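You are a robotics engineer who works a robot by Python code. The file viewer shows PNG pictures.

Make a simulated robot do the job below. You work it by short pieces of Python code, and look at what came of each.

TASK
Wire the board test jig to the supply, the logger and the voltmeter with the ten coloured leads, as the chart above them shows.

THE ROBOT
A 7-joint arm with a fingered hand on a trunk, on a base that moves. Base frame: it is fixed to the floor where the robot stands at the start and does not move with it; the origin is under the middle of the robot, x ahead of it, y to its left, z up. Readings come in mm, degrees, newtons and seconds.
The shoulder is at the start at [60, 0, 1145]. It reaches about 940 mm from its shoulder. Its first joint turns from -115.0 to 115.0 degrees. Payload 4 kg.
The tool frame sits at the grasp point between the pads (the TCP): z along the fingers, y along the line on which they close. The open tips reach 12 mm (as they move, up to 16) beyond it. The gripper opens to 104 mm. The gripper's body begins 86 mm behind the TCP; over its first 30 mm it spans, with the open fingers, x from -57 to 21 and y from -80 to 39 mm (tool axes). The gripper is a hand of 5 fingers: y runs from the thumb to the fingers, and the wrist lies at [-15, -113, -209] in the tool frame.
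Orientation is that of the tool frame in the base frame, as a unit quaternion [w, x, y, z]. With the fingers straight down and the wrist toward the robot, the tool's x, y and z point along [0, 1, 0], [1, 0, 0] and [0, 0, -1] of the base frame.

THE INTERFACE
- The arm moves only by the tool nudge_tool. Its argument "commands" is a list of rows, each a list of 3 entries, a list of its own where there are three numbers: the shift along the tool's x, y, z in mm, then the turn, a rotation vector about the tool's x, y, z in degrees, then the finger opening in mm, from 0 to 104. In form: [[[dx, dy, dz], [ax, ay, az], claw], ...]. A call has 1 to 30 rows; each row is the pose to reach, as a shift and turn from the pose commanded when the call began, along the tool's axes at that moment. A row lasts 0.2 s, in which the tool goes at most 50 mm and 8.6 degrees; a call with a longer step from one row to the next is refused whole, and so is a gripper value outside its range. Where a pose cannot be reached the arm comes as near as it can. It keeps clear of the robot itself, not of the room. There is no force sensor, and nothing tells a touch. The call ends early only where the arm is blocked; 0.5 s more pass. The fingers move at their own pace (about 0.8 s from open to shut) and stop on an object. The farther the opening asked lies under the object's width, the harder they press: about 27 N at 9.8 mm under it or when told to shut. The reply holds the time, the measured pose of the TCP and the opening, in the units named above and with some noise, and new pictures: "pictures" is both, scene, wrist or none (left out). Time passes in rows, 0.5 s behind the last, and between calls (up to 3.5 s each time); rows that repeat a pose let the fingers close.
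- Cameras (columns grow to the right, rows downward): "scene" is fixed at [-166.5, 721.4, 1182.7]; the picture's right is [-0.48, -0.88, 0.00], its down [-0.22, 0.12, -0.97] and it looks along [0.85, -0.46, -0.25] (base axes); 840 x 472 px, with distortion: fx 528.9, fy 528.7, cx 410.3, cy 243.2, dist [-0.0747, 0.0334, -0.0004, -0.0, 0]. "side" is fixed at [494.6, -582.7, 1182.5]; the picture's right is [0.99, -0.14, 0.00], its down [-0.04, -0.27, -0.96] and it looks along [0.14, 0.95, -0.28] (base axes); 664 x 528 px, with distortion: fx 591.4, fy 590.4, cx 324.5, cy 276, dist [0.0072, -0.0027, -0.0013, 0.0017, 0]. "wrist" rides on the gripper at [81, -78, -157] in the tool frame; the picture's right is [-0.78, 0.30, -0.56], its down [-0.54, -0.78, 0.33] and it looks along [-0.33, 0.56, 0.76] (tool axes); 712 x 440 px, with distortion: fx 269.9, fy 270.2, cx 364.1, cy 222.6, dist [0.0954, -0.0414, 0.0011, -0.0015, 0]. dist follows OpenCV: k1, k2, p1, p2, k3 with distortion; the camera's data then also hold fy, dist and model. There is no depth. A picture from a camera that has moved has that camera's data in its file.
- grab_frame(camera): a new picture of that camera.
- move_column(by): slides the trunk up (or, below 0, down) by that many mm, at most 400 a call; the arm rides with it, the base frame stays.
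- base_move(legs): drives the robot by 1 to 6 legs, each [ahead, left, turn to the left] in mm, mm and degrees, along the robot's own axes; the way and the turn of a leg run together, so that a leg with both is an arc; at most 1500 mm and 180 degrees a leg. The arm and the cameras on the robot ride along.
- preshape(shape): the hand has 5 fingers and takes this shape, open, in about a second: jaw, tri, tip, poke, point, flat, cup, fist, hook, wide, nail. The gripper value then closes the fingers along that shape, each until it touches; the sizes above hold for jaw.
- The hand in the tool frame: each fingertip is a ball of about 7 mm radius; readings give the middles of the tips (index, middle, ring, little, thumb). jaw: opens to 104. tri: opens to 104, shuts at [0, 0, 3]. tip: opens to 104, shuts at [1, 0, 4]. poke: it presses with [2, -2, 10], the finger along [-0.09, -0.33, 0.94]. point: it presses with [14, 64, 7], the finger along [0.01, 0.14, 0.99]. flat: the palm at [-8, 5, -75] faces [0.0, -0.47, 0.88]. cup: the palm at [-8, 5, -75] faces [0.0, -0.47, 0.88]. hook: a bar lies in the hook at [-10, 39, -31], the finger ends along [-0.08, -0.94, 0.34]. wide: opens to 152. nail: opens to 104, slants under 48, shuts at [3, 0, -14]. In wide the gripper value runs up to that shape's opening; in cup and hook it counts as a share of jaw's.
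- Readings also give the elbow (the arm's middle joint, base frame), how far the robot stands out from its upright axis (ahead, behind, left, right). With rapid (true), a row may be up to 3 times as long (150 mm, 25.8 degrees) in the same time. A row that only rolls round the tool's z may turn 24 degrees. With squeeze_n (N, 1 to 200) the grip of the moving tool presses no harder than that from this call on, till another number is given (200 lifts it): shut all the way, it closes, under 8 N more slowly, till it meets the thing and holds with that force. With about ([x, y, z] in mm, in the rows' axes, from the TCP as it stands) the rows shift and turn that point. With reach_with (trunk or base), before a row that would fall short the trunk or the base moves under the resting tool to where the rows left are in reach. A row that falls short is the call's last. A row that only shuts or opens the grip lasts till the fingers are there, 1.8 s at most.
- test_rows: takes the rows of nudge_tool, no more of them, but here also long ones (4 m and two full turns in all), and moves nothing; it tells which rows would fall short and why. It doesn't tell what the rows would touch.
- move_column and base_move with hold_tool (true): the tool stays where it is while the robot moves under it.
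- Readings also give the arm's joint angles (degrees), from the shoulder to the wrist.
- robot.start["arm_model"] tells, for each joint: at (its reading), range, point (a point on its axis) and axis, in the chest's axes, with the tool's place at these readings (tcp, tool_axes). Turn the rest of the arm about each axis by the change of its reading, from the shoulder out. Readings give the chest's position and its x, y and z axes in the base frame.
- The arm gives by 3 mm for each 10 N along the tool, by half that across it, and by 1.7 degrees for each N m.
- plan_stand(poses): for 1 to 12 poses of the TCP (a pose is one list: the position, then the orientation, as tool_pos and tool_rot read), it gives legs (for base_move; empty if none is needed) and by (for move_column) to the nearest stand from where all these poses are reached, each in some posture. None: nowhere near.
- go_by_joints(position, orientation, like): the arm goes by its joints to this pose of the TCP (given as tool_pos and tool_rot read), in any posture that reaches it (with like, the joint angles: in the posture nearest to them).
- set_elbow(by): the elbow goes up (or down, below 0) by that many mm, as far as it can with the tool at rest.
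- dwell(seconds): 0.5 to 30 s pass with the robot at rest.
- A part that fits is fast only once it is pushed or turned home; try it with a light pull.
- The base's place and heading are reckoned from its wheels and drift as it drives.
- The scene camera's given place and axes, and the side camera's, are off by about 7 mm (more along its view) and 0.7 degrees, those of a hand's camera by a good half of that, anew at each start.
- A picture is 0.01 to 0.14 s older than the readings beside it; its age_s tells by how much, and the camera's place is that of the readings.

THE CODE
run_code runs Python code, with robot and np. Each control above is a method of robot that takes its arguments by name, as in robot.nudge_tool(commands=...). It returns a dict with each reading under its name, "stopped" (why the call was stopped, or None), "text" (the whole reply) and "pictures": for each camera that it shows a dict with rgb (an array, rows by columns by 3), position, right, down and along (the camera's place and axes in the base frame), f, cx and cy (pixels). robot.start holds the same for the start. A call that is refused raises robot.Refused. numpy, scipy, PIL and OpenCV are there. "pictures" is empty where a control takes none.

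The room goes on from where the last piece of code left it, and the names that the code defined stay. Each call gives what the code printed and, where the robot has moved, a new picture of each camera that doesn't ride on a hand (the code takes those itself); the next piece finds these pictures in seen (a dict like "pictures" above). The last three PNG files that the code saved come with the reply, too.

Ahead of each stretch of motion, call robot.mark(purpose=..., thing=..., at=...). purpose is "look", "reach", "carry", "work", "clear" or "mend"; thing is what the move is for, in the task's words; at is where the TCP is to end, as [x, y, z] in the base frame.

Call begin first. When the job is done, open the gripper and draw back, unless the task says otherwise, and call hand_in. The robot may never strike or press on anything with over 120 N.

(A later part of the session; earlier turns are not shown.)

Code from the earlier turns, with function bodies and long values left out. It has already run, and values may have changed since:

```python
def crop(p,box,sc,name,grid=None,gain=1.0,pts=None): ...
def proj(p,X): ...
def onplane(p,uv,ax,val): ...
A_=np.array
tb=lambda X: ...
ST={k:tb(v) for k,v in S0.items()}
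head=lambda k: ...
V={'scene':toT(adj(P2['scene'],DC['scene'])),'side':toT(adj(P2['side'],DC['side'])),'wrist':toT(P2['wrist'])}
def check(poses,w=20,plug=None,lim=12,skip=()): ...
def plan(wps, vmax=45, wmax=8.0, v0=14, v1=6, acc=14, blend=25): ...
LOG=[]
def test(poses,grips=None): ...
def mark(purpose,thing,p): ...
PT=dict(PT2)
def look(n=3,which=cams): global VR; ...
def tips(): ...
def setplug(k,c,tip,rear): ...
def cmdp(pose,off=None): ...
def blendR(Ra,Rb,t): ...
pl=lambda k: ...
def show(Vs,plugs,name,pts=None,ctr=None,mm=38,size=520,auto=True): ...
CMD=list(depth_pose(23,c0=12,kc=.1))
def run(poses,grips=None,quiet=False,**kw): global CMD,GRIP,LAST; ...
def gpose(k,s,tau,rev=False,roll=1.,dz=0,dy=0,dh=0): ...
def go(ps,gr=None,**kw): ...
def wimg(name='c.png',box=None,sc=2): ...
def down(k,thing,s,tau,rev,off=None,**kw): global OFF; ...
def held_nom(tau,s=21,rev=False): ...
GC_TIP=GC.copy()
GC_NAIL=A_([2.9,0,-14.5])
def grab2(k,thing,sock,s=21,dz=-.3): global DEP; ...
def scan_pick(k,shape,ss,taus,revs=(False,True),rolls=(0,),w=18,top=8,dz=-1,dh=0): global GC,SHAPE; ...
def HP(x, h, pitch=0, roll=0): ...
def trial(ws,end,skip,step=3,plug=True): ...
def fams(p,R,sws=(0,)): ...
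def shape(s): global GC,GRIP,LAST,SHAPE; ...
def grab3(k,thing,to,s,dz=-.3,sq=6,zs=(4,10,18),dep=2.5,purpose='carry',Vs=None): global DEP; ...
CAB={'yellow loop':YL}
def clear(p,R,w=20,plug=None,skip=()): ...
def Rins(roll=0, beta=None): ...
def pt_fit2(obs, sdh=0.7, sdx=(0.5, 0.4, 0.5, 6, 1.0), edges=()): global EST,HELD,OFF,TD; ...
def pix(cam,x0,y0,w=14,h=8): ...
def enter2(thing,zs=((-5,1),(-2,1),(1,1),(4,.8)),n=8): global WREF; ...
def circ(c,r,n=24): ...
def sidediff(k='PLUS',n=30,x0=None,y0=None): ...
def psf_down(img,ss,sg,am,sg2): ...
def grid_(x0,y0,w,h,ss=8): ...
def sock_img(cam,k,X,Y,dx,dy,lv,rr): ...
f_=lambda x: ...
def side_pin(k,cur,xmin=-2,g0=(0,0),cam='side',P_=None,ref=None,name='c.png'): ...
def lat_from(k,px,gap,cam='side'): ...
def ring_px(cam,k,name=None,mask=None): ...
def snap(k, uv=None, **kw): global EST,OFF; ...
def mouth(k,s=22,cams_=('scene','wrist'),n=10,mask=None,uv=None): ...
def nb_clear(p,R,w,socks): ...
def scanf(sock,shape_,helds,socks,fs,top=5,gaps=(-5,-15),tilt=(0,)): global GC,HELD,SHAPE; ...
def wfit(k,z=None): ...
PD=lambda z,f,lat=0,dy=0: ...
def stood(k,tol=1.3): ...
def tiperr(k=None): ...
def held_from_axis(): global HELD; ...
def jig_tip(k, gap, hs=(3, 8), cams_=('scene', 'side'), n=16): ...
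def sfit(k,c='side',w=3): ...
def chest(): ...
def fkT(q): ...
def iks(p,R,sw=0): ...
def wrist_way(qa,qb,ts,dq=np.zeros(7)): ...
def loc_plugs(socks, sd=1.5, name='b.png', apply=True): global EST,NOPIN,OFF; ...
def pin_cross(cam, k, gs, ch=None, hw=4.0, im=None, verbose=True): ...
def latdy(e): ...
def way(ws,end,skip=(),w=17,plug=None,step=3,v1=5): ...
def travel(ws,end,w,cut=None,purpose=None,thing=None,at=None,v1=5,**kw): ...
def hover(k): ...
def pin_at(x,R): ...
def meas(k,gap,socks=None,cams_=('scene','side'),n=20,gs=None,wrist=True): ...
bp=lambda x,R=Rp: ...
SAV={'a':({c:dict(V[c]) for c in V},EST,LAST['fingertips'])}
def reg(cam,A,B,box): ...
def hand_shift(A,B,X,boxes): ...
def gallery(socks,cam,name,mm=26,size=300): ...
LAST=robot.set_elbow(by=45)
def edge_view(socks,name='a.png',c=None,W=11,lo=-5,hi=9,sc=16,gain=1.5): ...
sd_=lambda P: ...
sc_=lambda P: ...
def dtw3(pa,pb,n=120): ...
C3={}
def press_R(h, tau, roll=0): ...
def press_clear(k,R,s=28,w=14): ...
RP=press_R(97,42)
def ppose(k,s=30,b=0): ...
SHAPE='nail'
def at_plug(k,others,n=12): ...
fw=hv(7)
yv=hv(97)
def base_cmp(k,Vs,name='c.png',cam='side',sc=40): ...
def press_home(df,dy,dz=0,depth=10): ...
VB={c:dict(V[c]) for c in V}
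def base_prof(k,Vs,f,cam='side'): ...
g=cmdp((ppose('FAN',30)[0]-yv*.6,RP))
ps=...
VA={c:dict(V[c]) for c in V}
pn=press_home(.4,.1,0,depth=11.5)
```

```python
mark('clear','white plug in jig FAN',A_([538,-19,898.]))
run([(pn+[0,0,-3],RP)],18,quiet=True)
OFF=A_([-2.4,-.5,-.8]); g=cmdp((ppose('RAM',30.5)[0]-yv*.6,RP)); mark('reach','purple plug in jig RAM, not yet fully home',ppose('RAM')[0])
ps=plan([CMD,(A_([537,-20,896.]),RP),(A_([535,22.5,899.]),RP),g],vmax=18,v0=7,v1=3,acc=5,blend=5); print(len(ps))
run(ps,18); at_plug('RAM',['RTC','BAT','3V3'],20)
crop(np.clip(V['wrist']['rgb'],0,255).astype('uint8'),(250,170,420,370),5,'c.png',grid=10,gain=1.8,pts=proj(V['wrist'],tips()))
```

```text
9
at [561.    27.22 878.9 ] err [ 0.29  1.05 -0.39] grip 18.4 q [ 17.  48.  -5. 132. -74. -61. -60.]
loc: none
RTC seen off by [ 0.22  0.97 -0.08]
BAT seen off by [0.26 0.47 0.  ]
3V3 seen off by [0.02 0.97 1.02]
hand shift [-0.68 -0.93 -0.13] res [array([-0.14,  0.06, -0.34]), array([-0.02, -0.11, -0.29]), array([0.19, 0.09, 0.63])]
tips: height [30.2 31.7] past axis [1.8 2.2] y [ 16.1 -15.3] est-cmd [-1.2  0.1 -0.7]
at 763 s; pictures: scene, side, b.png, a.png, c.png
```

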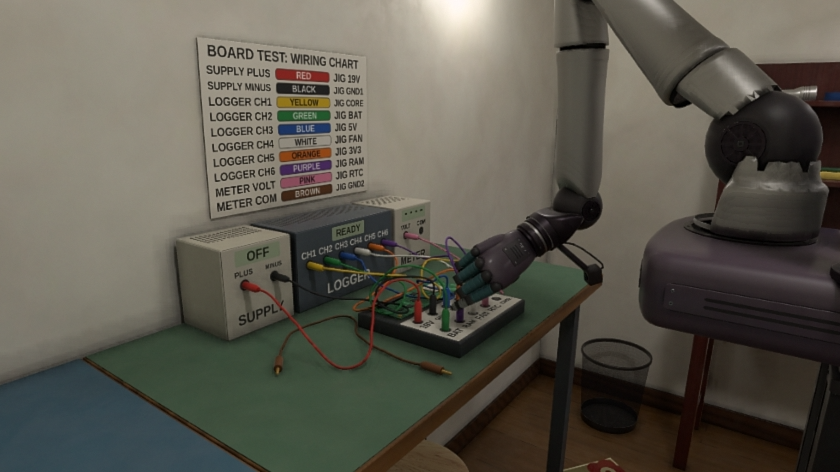

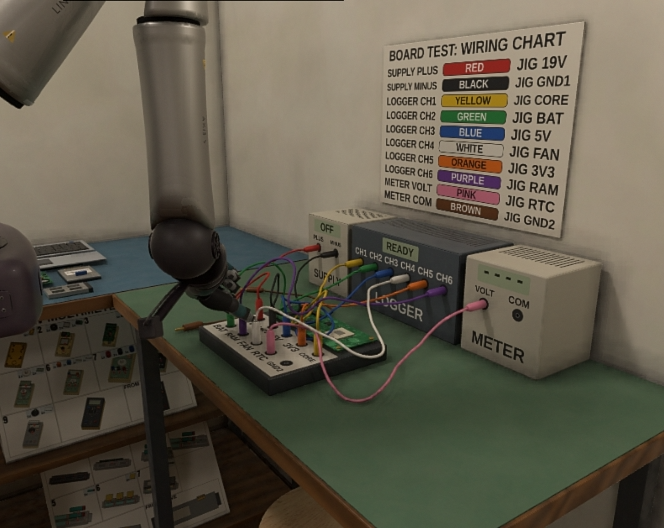

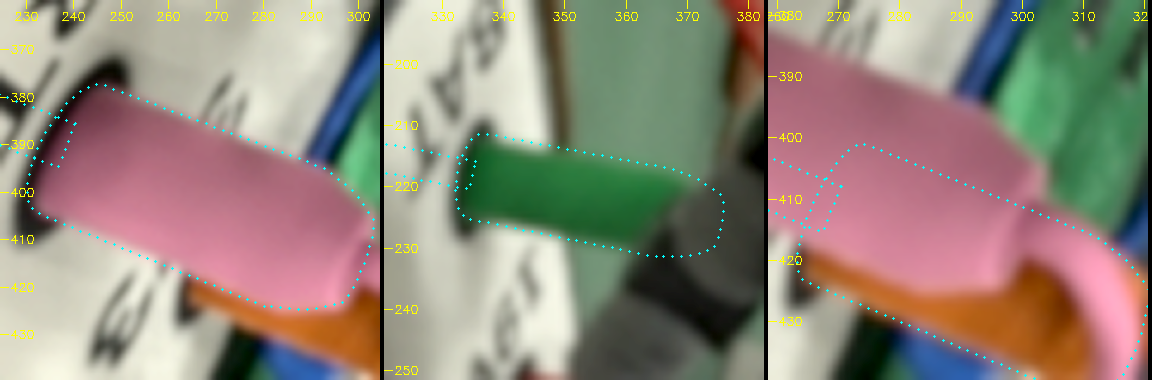

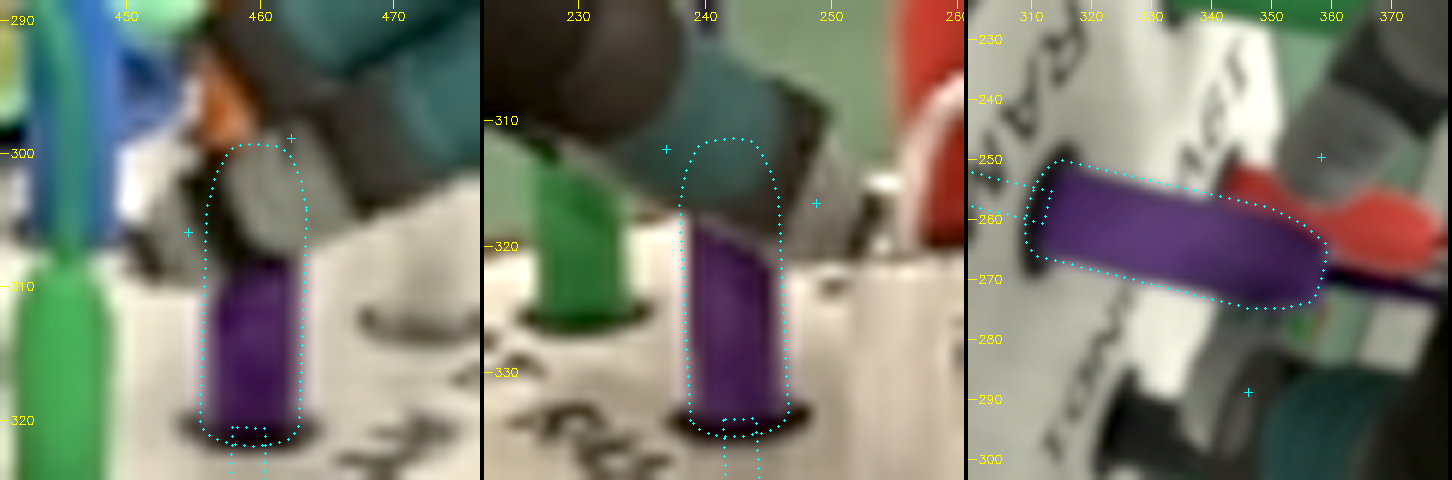

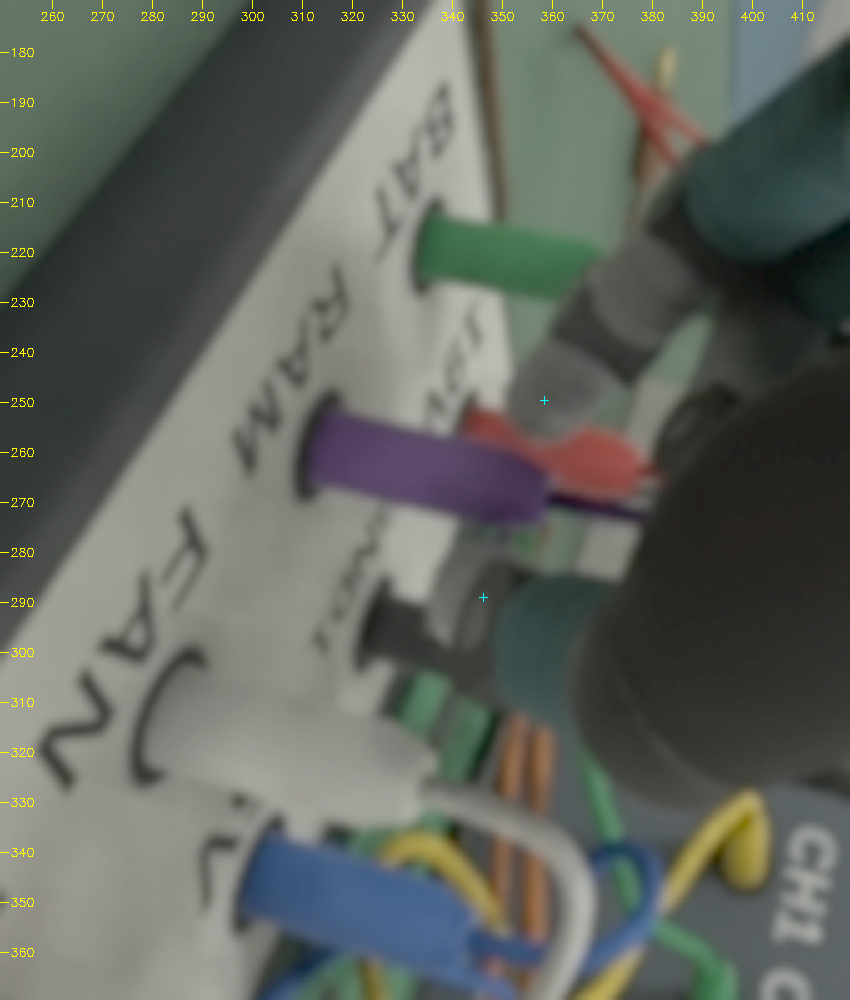

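```python
VA={c:dict(V[c]) for c in V}
mark('work','press the purple plug home in jig RAM',ppose('RAM',24)[0])
pn=press_home(-1.5,-.6,0,depth=12.5)
at_plug('RAM',['RTC','BAT'],30); edge_view(['RAM','FAN','BAT','19V'],'b.png',hi=12,sc=16); base_cmp('RAM',[SAV['pre'],VA,V])
edge_view(['RAM','FAN','BAT','19V'],'a.png',c=VA['wrist'],hi=12,sc=16)
base_prof('RAM',[SAV['pre'],VA,V],lambda a:a[...,2]-.9*a[...,1])
```

```text
at [558.41  27.37 873.7 ] err [-3.07  1.71  6.91] grip 7.8 q [ 17.  50.  -5. 132. -73. -62. -62.]
[[  0.8  10.    4.2]
 [ -2.2 -10.4   0.8]]
loc: none
RTC seen off by [-0.37  0.19 -0.22]
BAT seen off by [-0.46  1.22 -0.06]
hand shift [ 1.52 -0.17 -0.27] res [array([-0.02, -0.07, -0.06]), array([-0.04,  0.08,  0.07])]
tips: height [23.8 28.2] past axis [2.1 1.5] y [11.2 -9.2] est-cmd [-1.7  1.5  6.3]
[ 38.  35.  26.  24.  78. 112. 114.]
[29. 27. 17. 13. 49. 72. 73.]
[29. 27. 20. 18. 53. 74. 75.]
[ 1.03  0.97  0.78  0.48  0.17  0.11  0.06 -0.    0.  ] edge 3.59
[ 1.02  0.98  0.84  0.51  0.2   0.1   0.07 -0.01  0.  ] edge 3.72
[1.03 0.97 0.9  0.66 0.32 0.16 0.05 0.01 0.  ] edge 4.09
at 766 s; pictures: scene, side, b.png, c.png, a.png
```

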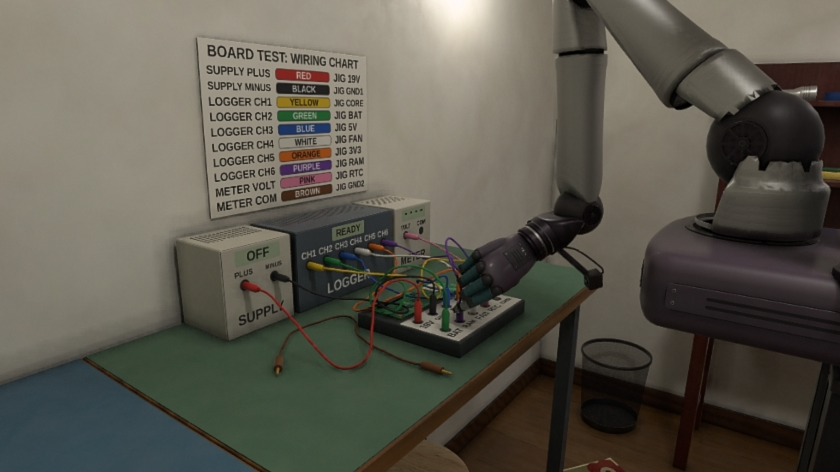

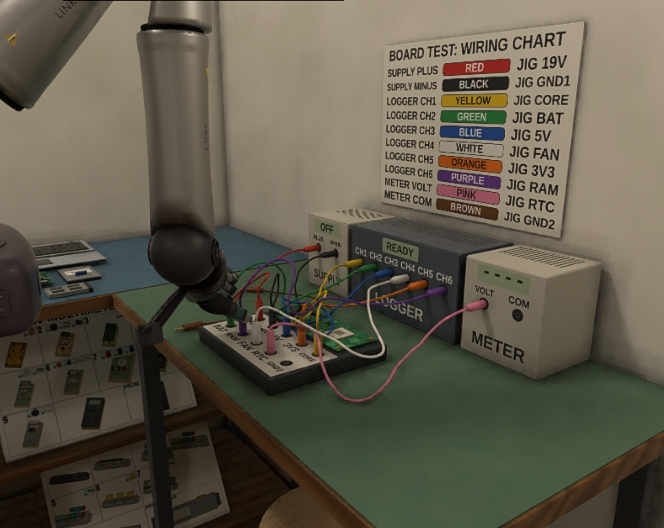

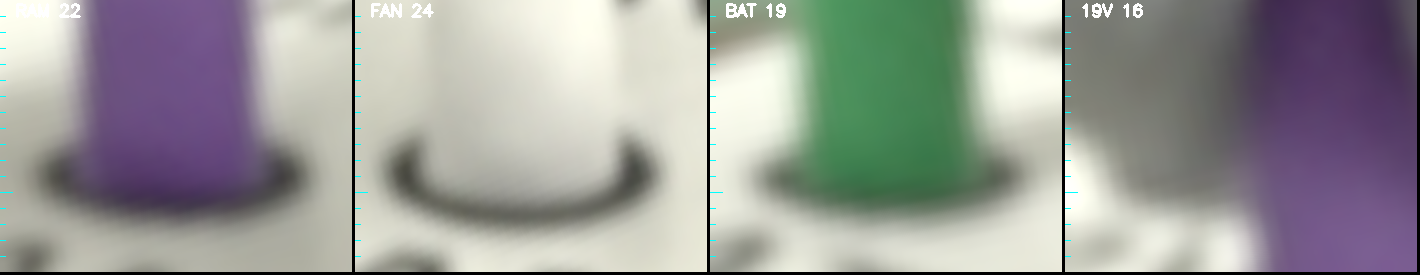

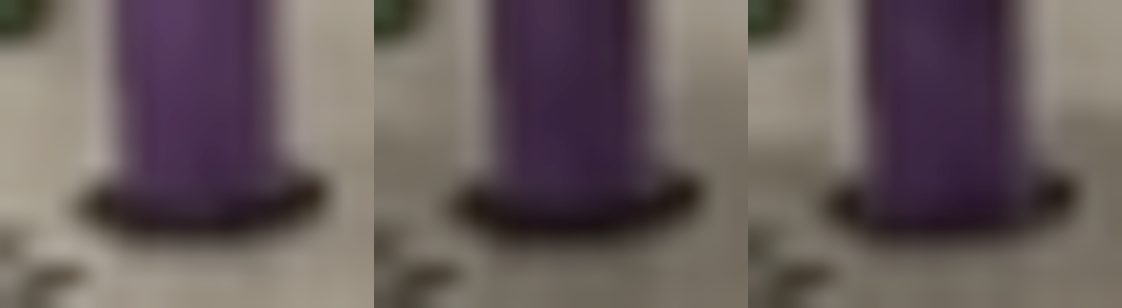

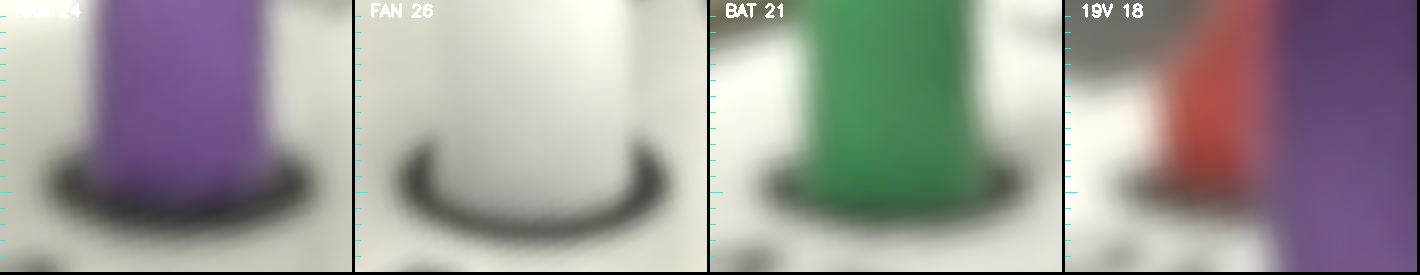

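```python
print(len(LOG))
for i,(p,R,r) in enumerate(LOG[-62:-28]):
    print(i,(p+R@GC_NAIL).round(),'x',R[:,0].round(2),'z',R[:,2].round(2),A_(r['joint angles']).round(),round(r['grip_width']),round(tb(r['chest position'])[2]))
print(pl('brown2'),head('brown2')); sfit('brown2','scene'); sfit('brown2','side')
setplug('brown1','scene',(277.3,374.5),(278.8,355)); sfit('brown1','scene')
show({c:V[c] for c in ('scene','side')},[pl('brown2')],'a.png',mm=45,size=500)
crop(np.clip(V['scene']['rgb'],0,255).astype('uint8'),(230,260,470,400),6,'b.png',grid=10,gain=1.5)
```

```text
369
0 [809. -39. 919.] x [ 0.93 -0.06  0.37] z [ 0.37  0.04 -0.93] [ 17.  64.  42.  79.  92. -69. -24.] 12 1145
1 [807.  45. 921.] x [ 0.94 -0.02  0.34] z [ 0.34  0.07 -0.94] [  9.  65.  44.  75.  94. -74. -24.] 12 1146
2 [808.  46. 904.] x [ 0.94 -0.02  0.34] z [ 0.34  0.07 -0.94] [  8.  67.  43.  74.  93. -74. -23.] 12 1145
3 [808.  46. 904.] x [ 0.94 -0.02  0.34] z [ 0.34  0.07 -0.94] [  8.  67.  43.  74.  93. -73. -23.] 8 1145
4 [814.  46. 904.] x [ 0.94 -0.05  0.34] z [ 0.34  0.06 -0.94] [  8.  68.  43.  72.  94. -74. -24.] 8 1145
5 [815.  45. 904.] x [ 0.94 -0.05  0.34] z [ 0.34  0.06 -0.94] [  8.  68.  43.  72.  94. -74. -24.] 8 1145
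6 [807.  45. 904.] x [ 0.94 -0.02  0.34] z [ 0.34  0.07 -0.94] [  8.  67.  43.  74.  93. -74. -23.] 8 1145
7 [808.  45. 920.] x [ 0.94 -0.02  0.34] z [ 0.34  0.07 -0.94] [  8.  66.  44.  74.  94. -74. -24.] 13 1145
8 [806. 174. 945.] x [ 0.94 -0.02  0.34] z [ 0.34  0.07 -0.94] [ -7.  69.  46.  61.  98. -85. -24.] 17 1145
9 [612. 312. 845.] x [-0.75  0.57  0.34] z [-0.27  0.21 -0.94] [-38.  60. -20.  95. -79. -46.  76.] 17 1145
10 [614. 311. 828.] x [-0.75  0.57  0.34] z [-0.27  0.21 -0.94] [-38.  62. -19.  94. -77. -46.  74.] 17 1145
11 [614. 311. 827.] x [-0.75  0.57  0.34] z [-0.27  0.21 -0.94] [-38.  62. -19.  94. -77. -46.  74.] 9 1145
12 [614. 311. 852.] x [-0.75  0.57  0.34] z [-0.27  0.21 -0.94] [-38.  59. -20.  96. -80. -46.  77.] 9 1145
13 [ 625.  365. 1215.] x [-0.64  0.69  0.33] z [ 0.44  0.68 -0.59] [-56.  18. -25. 118. -16. -45.  38.] 8 1145
14 [ 732. -262. 1364.] x [-0.33  0.94  0.07] z [ 0.93  0.34 -0.15] [  8.  41. -53.  88. -28. -96.  74.] 7 1143
15 [ 732. -262. 1360.] x [-0.33  0.94  0.07] z [ 0.93  0.34 -0.16] [  8.  41. -53.  88. -28. -97.  73.] 7 1143
16 [560. -60. 897.] x [-0.31 -0.15 -0.94] z [ 0.85  0.39 -0.34] [ 21.  62. -22. 114. -95. -94. -74.] 6 1144
17 [557. -61. 887.] x [-0.26 -0.13 -0.96] z [ 0.87  0.4  -0.29] [ 23.  65. -21. 113. -95. -96. -78.] 6 1144
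18 [558. -61. 886.] x [-0.26 -0.13 -0.96] z [ 0.87  0.4  -0.29] [ 23.  65. -21. 112. -95. -95. -78.] 6 1144
19 [557. -60. 879.] x [-0.26 -0.13 -0.96] z [ 0.87  0.4  -0.29] [ 23.  66. -20. 112. -95. -95. -78.] 6 1144
20 [558. -60. 864.] x [-0.27 -0.1  -0.96] z [ 0.86  0.41 -0.29] [ 24.  69. -20. 110. -94. -96. -78.] 6 1144
21 [558. -59. 862.] x [-0.27 -0.09 -0.96] z [ 0.86  0.41 -0.29] [ 24.  69. -19. 110. -94. -96. -78.] 6 1145
22 [558. -59. 870.] x [-0.26 -0.12 -0.96] z [ 0.87  0.4  -0.29] [ 24.  68. -20. 111. -94. -95. -79.] 5 1144
23 [558. -60. 868.] x [-0.26 -0.12 -0.96] z [ 0.87  0.4  -0.29] [ 23.  68. -20. 111. -94. -95. -79.] 15 1145
24 [557. -60. 876.] x [-0.26 -0.13 -0.96] z [ 0.87  0.4  -0.29] [ 23.  67. -20. 111. -94. -95. -79.] 18 1145
25 [ 699. -294.  960.] x [ 0.44  0.63 -0.64] z [ 0.36 -0.78 -0.52] [ 27.  55.   4. 112.  14. -73. -46.] 18 1145
26 [ 709. -290.  845.] x [ 0.68 -0.65  0.34] z [ 0.25 -0.24 -0.94] [ 38.  75.  41.  71.  92. -80. -12.] 18 1144
27 [ 710. -290.  828.] x [ 0.68 -0.65  0.34] z [ 0.25 -0.23 -0.94] [ 37.  77.  40.  70.  92. -79. -11.] 18 1144
28 [ 710. -290.  828.] x [ 0.68 -0.65  0.34] z [ 0.25 -0.23 -0.94] [ 37.  77.  40.  70.  92. -79. -11.] 10 1144
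29 [ 710. -290.  853.] x [ 0.68 -0.65  0.34] z [ 0.25 -0.23 -0.94] [ 38.  74.  41.  71.  93. -80. -12.] 9 1144
30 [ 786. -202.  906.] x [ 0.94 -0.03  0.34] z [ 0.34 -0.01 -0.94] [ 37.  66.  46.  83.  80. -64. -33.] 8 1145
31 [ 796. -204.  906.] x [ 0.95 -0.01  0.33] z [ 0.33 -0.01 -0.95] [ 36.  67.  46.  80.  81. -64. -36.] 8 1145
32 [ 805. -204.  907.] x [ 0.95 -0.01  0.33] z [ 0.33 -0.01 -0.95] [ 35.  68.  46.  78.  81. -64. -38.] 8 1145
33 [ 821. -204.  907.] x [ 0.94 -0.05  0.33] z [ 0.33 -0.02 -0.95] [ 33.  69.  45.  73.  82. -66. -38.] 6 1146
(array([497.83, 152.07, 826.61]), array([-1.  , -0.03,  0.  ])) -178.4175078724771
brown2 -> [498.   152.18 826.61] -178.6854304260942
brown2 -> [497.91 151.62 826.61] -177.27538258636105
brown1 [687.89 293.25 826.61] len 59.6 head 137.2
brown1 -> [687.58 294.47 826.61] 135.87559823241662
at 766 s; pictures: a.png, b.png
```

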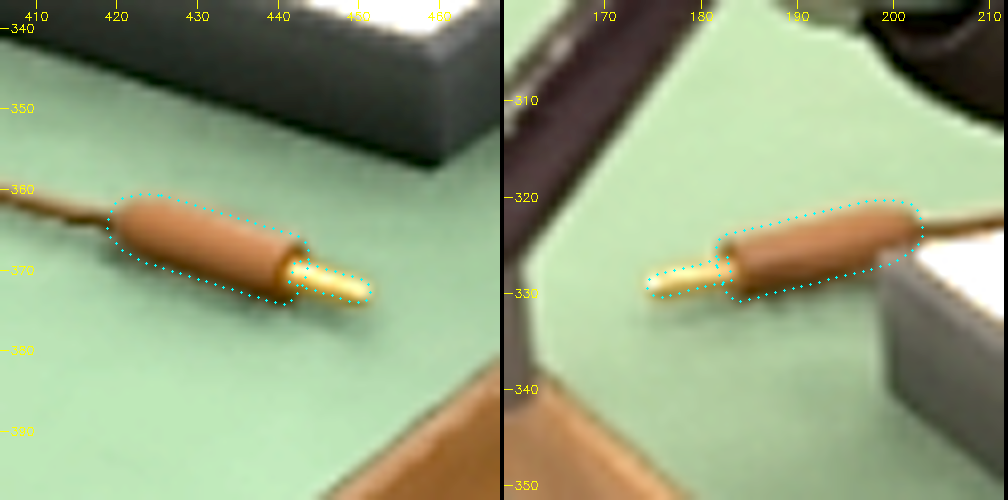

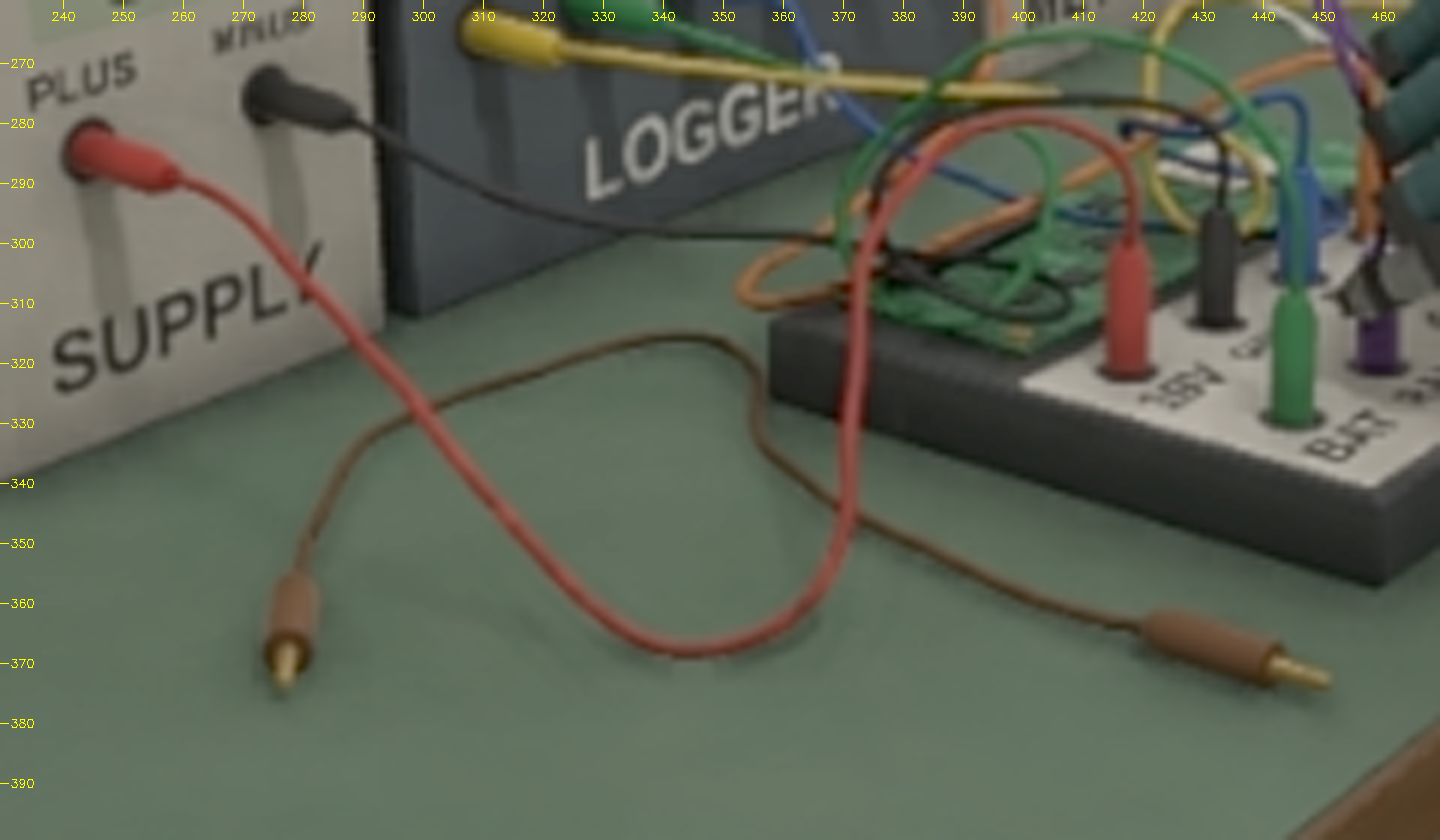

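```python
s6=lambda P:A_(P,float)/6+[229.5,259.5]
redsc=s6([(1125,240),(1125,185),(1090,135),(1020,117),(950,140),(895,200),(865,270),(855,400),(848,510),(825,590),(770,635),(690,652),(620,630),(540,555),(450,445),(350,335),(270,235),(225,197),(180,180)])
redsd=sd_([(412,410),(412,360),(440,310),(470,270),(462,258),(420,278),(350,330),(280,400),(230,450),(218,462),(235,440),(300,370),(380,280),(460,210),(530,165),(600,130),(680,117)])
Vk=V; V=dict(V); V['side']=SAV['pre']['side']; C3['red']=dtw3(redsd,redsc); V=Vk; print(C3['red'].round().astype(int).tolist())
CAB['red']=C3['red'][:,:3]; CAB.pop('red2',None)
SH_=SHAPE
scan_pick('brown2','nail',(22,),(15,20,25),revs=(False,),rolls=(0,))
scan_pick('brown1','nail',(22,),(15,20,25),revs=(False,),rolls=(0,))
print(onplane(V['scene'],s6([(305,555),(330,490),(370,435),(450,405),(560,365),(680,337),(745,360),(762,440),(850,510),(1000,590),(1140,630)]),2,823).round())
```

```text
[[613, 70, 883, 1], [616, 69, 900, 2], [628, 73, 912, 0], [642, 94, 914, 0], [648, 117, 904, 0], [644, 140, 890, 1], [634, 154, 876, 1], [626, 167, 861, 0], [617, 182, 844, 1], [614, 199, 830, 0], [624, 217, 824, 1], [640, 231, 827, 1], [656, 235, 838, 1], [674, 237, 851, 0], [690, 238, 863, 1], [708, 238, 874, 1], [726, 238, 885, 1], [746, 235, 895, 1], [766, 232, 902, 1], [787, 229, 905, 0]]
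nail s 22 rev False tau 15 roll 0 clear -21.1 margin 40 [  -6.   57.   -0.  101.   54.   49. -128.] [(('green', 'wrist'), (-21.1, 0)), (('purple', 'wrist'), (-0.3, 0)), (('jig', 'thumb'), (4.3, 0))]
nail s 22 rev False tau 20 roll 0 clear -28.5 margin 40 [  -6.   59.   -0.   97.   50.   54. -121.] [(('green', 'wrist'), (-28.5, 0)), (('purple', 'wrist'), (-0.3, 0)), (('red', 'wrist'), (1.3, 0))]
nail s 22 rev False tau 25 roll 0 clear -35.9 margin 40 [  -6.   61.   -0.   94.   47.   58. -116.] [(('green', 'wrist'), (-35.9, 0)), (('red', 'wrist'), (-7.8, 0)), (('purple', 'wrist'), (2.1, 0))]
nail s 22 rev False tau 15 roll 0 clear -10.4 margin 40 [-16.  64.   0.  80.  78.  29. -93.] [(('red', 'palm'), (-10.4, 0)), (('red', 'thumb'), (-2.8, 0)), (('table', 'mid'), (9.1, 0))]
nail s 22 rev False tau 25 roll 0 clear -11.3 margin 40 [-13.  68.  -0.  75.  74.  39. -86.] [(('red', 'palm'), (-11.3, 0)), (('red', 'thumb'), (0.4, 0)), (('table', 'ring'), (3.3, 0))]
nail s 22 rev False tau 20 roll 0 clear -11.9 margin 40 [-15.  66.   0.  78.  76.  34. -89.] [(('red', 'palm'), (-11.9, 0)), (('red', 'thumb'), (-1.5, 0)), (('table', 'ring'), (6.3, 0))]
[[740. 243. 823.]
 [764. 214. 823.]
 [782. 184. 823.]
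 [780. 156. 823.]
 [776. 117. 823.]
 [763.  81. 823.]
 [736.  83. 823.]
 [695. 122. 823.]
 [648. 141. 823.]
 [590. 154. 823.]
 [551. 151. 823.]]
at 766 s; pictures: none, as the robot has not moved
```

```python
SHAPE='nail'; GC=GC_NAIL
gp=gpose('brown1',22,20,False,roll=1e-6,dz=-1.1); hp=cmdp((gp[0]+[0,0,22],gp[1]),A_([.2,-.5,-.5])); print(gp[0]); fams(*gp,sws=(-20,0))
SHAPE='tip'; GC=GC_TIP
ws=[(A_([535,24,900.]),RP),(A_([520,70,965.]),blendR(RP,hp[1],.12)),(A_([560,200,1000.]),blendR(RP,hp[1],.45)),(A_([660,290,965.]),blendR(RP,hp[1],.85)),(hp[0]+[-6,8,45],hp[1])]
ps=way(ws,hp,skip=('brown1','RAM'))
i=int(np.argmin([np.linalg.norm(p-ws[2][0]) for p,R in ps])); print(i,check(ps[i:i+1],104,None,40))
SHAPE='nail'; print(check(ps[i:],17,None,14,('brown1',))); SHAPE='tip'
```

```text
[712.54 270.26 812.8 ]
  sw -20 [-29.  68. -21.  78.  93.  47. -91.]
  sw -20 [-29.  68. -21.  78. -87. -47.  89.]
  sw 0 [-16.  66.   0.  78.  76.  34. -89.]
  sw 0 [ -16.   66.    0.   78. -104.  -34.   91.]
18 {('red', 'palm'): (-8.6, 16), ('red', 'lit'): (-5.0, 15), ('red', 'thumb'): (-2.8, 16), ('red', 'ring'): (-2.5, 15), ('table', 'thumb'): (5.2, 16), ('PLUS', 'palm'): (5.6, 16), ('table', 'index'): (5.8, 16), ('red', 'mid'): (6.0, 15), ('PLUS', 'lit'): (8.5, 15), ('purple', 'thumb'): (10.6, 0), ('purple', 'index'): (11.6, 0), ('FAN', 'thumb'): (14.7, 0)}
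[[  18.   49.   -4.  132.  -73.  -61.  -62.]
 [  18.   32.    0.  141.  -75.  -54.  -48.]
 [   0.   18.   10.  136.  -70.  -33.   -2.]
 [ -14.   27.    7.  116.  -91.  -24.   50.]
 [ -20.   44.    0.   93. -109.  -31.   93.]
 [ -16.   61.    0.   81. -108.  -35.   96.]
 [ -16.   63.    0.   79. -107.  -35.   94.]]
max step [ 9.  9.  8.  8.  9.  8. 18.] turn 83
7 {}
{('red', 'palm'): (-8.6, 10), ('red', 'thumb'): (-8.4, 9), ('red', 'lit'): (-5.0, 9), ('red', 'ring'): (-2.5, 9), ('PLUS', 'palm'): (5.6, 10), ('red', 'mid'): (6.0, 9), ('PLUS', 'lit'): (8.5, 9)}
at 766 s; pictures: none, as the robot has not moved
```

```python
mark('clear','purple plug in jig RAM',A_([535,24,900.]))
run([(pn+[0,0,-3],RP)],18,quiet=True)
ps=plan([CMD]+ws[:3],v0=8,acc=10,v1=14); mark('reach','brown lead, left plug',gp[0]); t=test(ps,18); print(t[:60])
if t.startswith('every'):
    run(ps,list(np.interp(np.arange(len(ps)),[2,len(ps)-1],[18,45]))); shape('nail')
    ps2=plan([CMD]+ws[3:]+[hp],v0=12,acc=10,v1=5); gr=list(np.interp(np.arange(len(ps2)),[0,4],[70,17])); t=test(ps2,gr); print(len(ps2),t[:60])
    if t.startswith('every'): run(ps2,gr); hover('brown1'); wimg('c.png')
```

```text
every row is in reach
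fingertips at the last pose, as now be
at [560.09 198.86 999.2 ] err [ 0.09 -1.14 -0.8 ] grip 42.7 q [ -4.  18.  14. 129. -76. -25.  20.]
[[0.4, 58.0, 1.9], [-8.5, -4.1, -47.4], [-24.7, -7.2, -56.3], [-38.1, -8.8, -61.5], [0.7, -59.2, 0.8]] 97.3
12 every row is in reach
fingertips at the last pose, as now be
at [711.49 271.93 836.  ] err [-0.84  1.17  0.7 ] grip 17.2 q [ -12.   62.    5.   80. -110.  -32.   94.]
loc: none
est-cmd [-1.06  0.54 -0.26]
brown1 [689.76 293.99 826.61] head 135.6
at 775 s; pictures: scene, side, a.png, c.png
```

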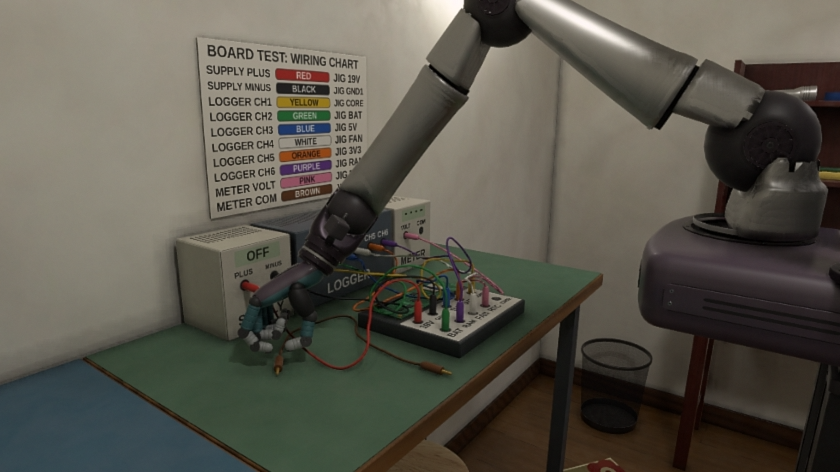

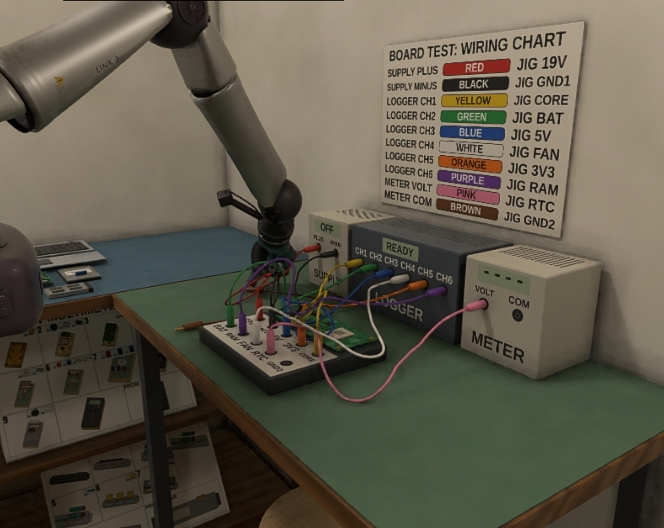

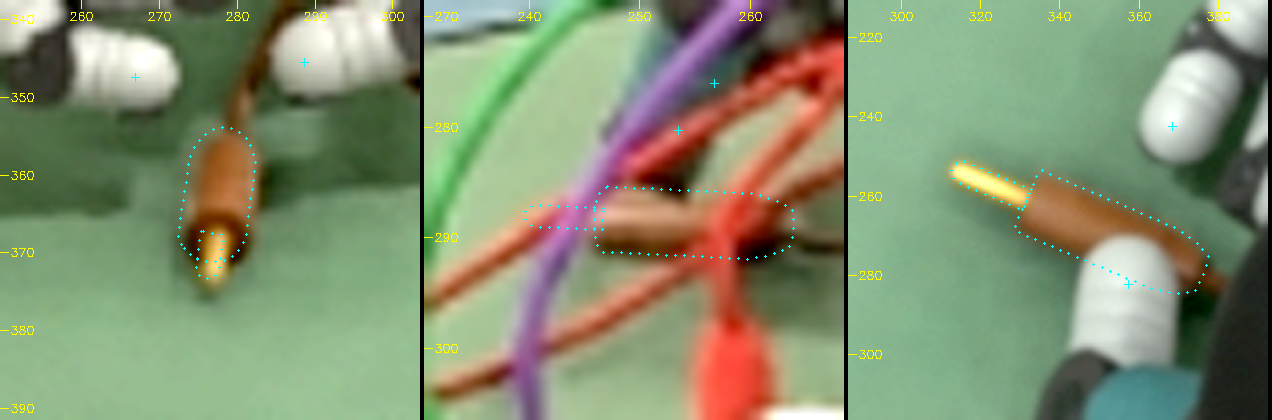

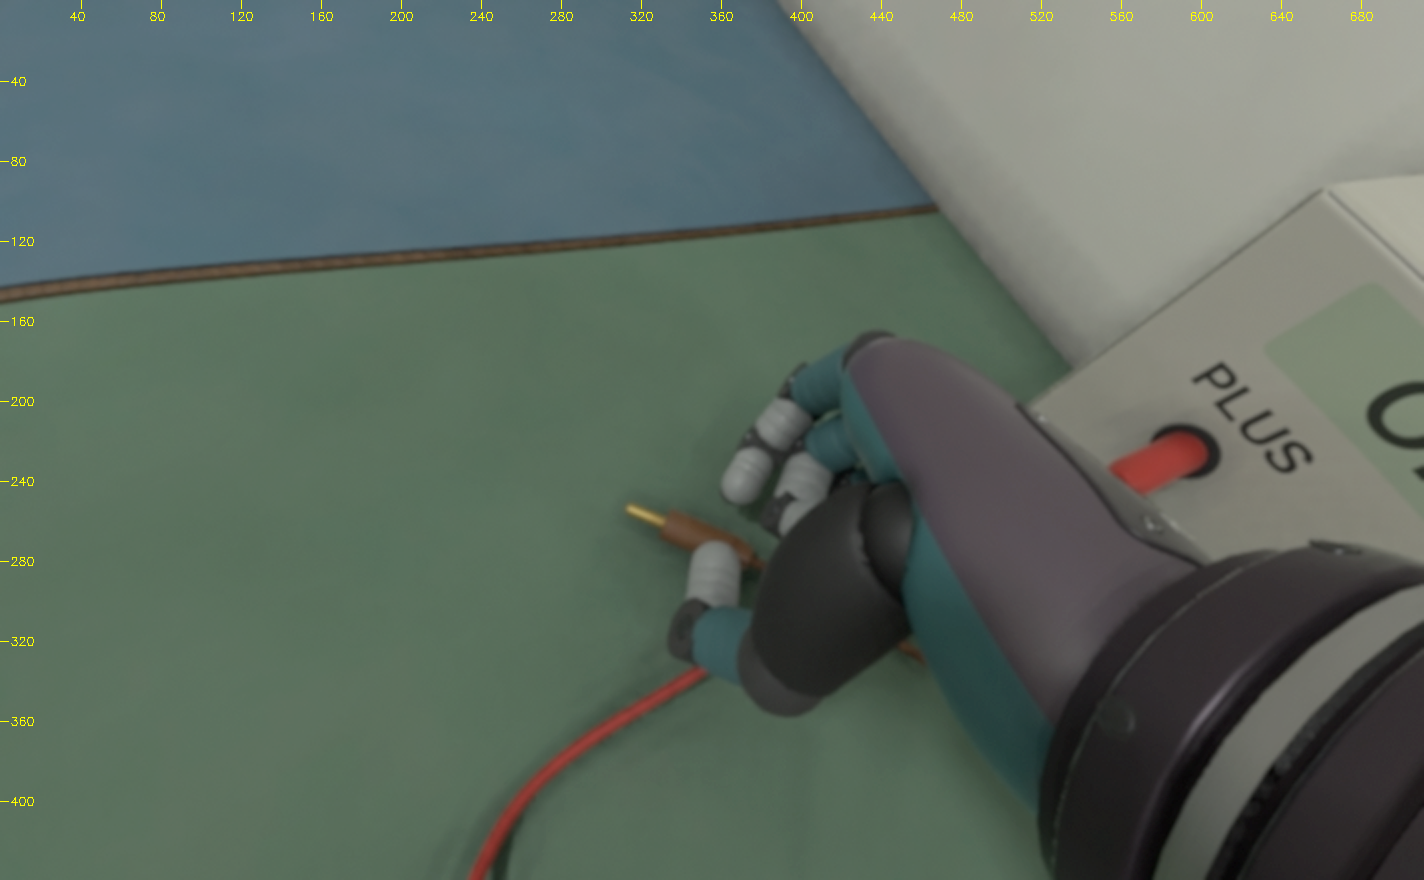

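```python
down('brown1','brown lead, left plug',22,20,False,off=A_([-.6,.2,-.3]),roll=1e-6,dz=-1.1)
if stood('brown1'): print(grab2('brown1','brown lead to jig GND2','GND2',s=22))
```

```text
loc: none
  give [ 0.16 -0.64  0.89] tips z [828.03 828.38] lateral [ 14.23 -15.87] s [22.17 22.59] span 30.1 [  3.1  14.6 -14.1   2.9 -15.5 -14.6]
brown1 [690.44 294.49 826.61] head 135.6
s [22.04 22.44] lateral [ 13.37 -16.73] z [828.03 828.38]
loc: none
lifted: span 23.5 grip 7.9
dir [-0.72  0.69 -0.06] pitch 23.7 yaw -0.8 step 0.03 [0.11 0.11 0.28 0.22 0.2 ] s [21.44 24.09] past axis [ 0.16 -1.52] y [ 12.66 -10.64]
depth 0.4
True
at 779 s; pictures: scene, side, a.png
```

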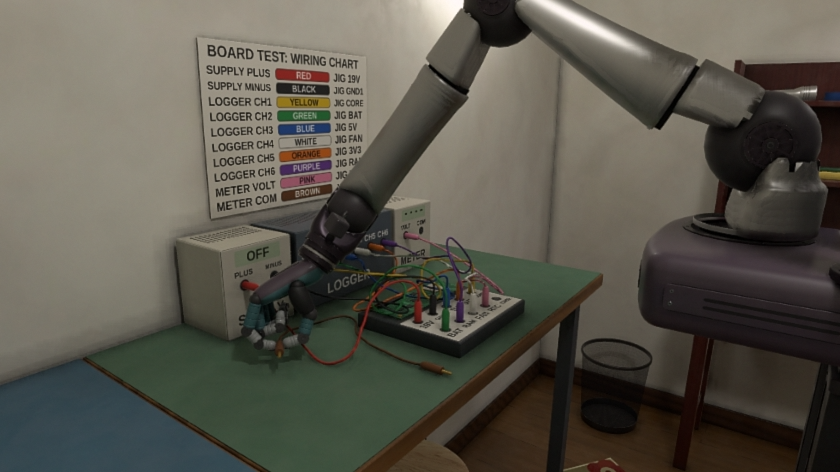

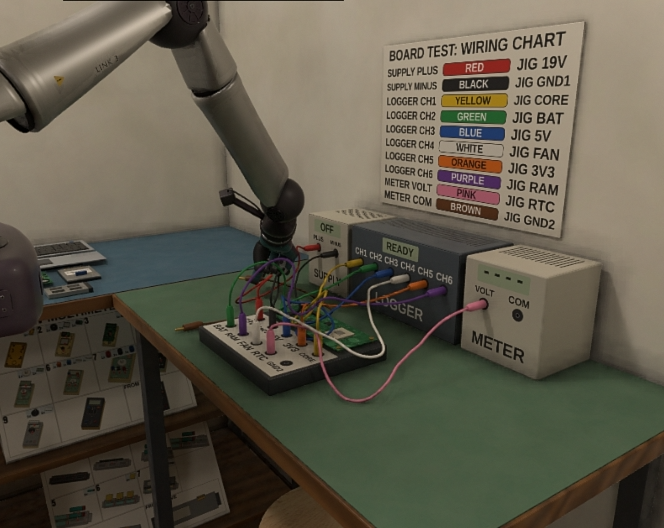

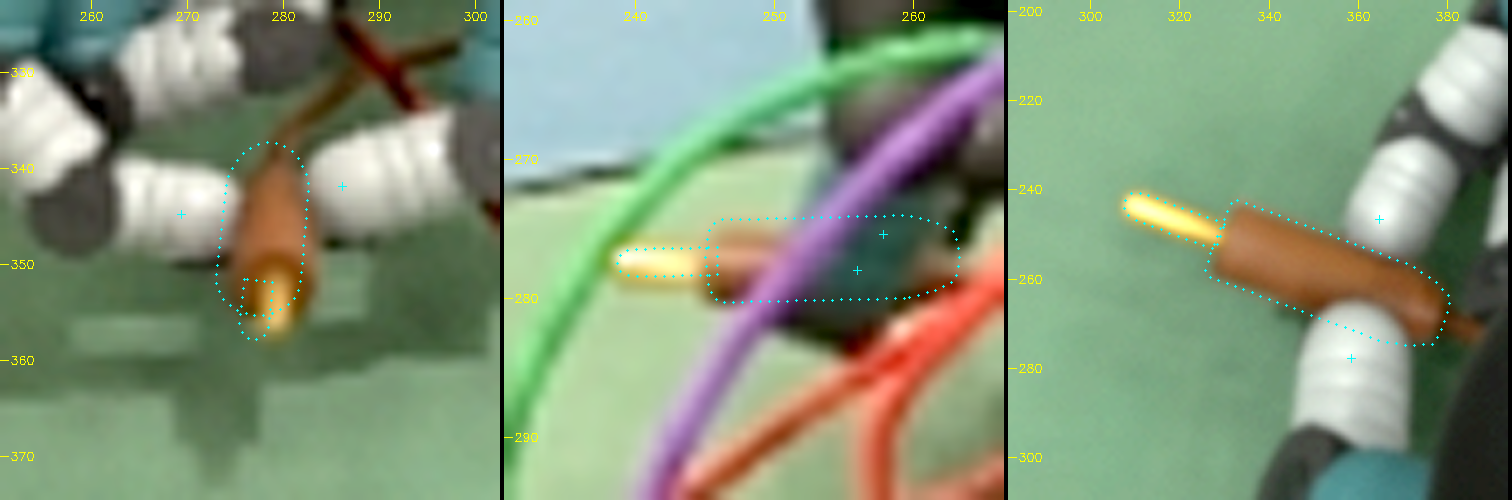

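```python
PT.pop('brown1',None); HELD=held_nom(21,22.5)
ws=[HP([690,320,875],135,0,3),HP([630,390,960],134,0,15),HP([590,400,1100],132,0,35)]
end=HP([590,375,1225],128,0,55)
ps=trial(ws,end,('brown1','brown2','red'))
```

```text
15 {('PLUS', 'palm'): (11.3, 0), ('PLUS', 'lit'): (12.6, 0)} reach ok
[[ -14.   62.    3.   80. -108.  -32.   94.]
 [ -13.   56.   14.   90.  -94.  -23.   80.]
 [ -24.   41.    9.  104.  -54.  -31.   50.]
 [ -23.   27.   13.  115.  -36.  -41.   33.]
 [ -16.   18.   19.  119.  -29.  -49.   27.]
 [ -15.   17.   20.  119.  -28.  -51.   26.]]
max step [ 5.  6.  4.  5. 15.  5. 13.]
at 779 s; pictures: scene, side
```

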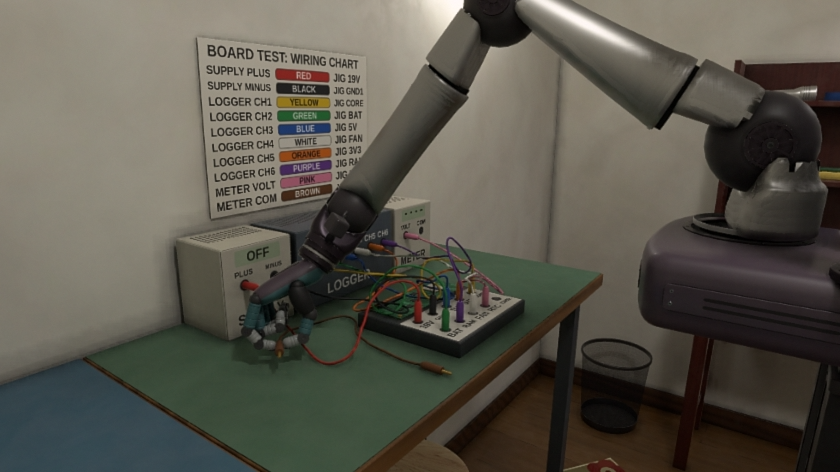

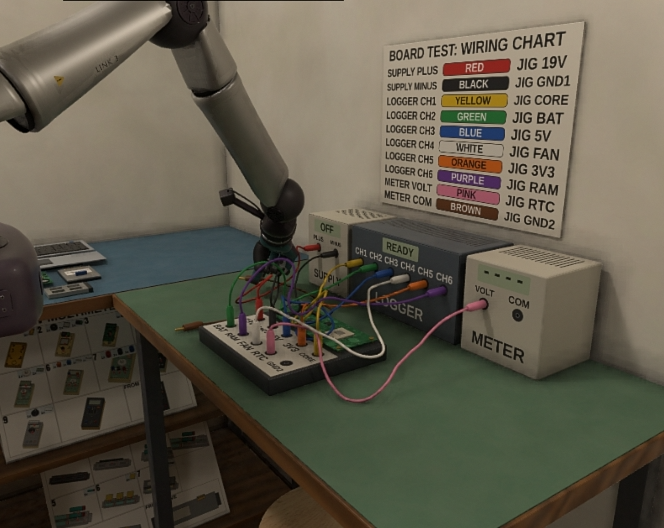

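```python
ps=plan([CMD]+ws+[end],v0=10,v1=8,acc=8,vmax=36); mark('carry','brown lead to jig GND2',ST['GND2']+[0,0,50]); go(ps,0,squeeze_n=9); look(6)
crop(np.clip(V['scene']['rgb'],0,255).astype('uint8'),(150,40,550,440),3,'a.png',grid=20,gain=1.4); wimg('c.png')
```

```text
at [ 595.3   381.16 1216.7 ] err [-2.58 -3.15  0.06] grip 6.8 q [-16.  16.  19. 120. -28. -51.  26.]
at 785 s; pictures: scene, side, a.png, c.png
```

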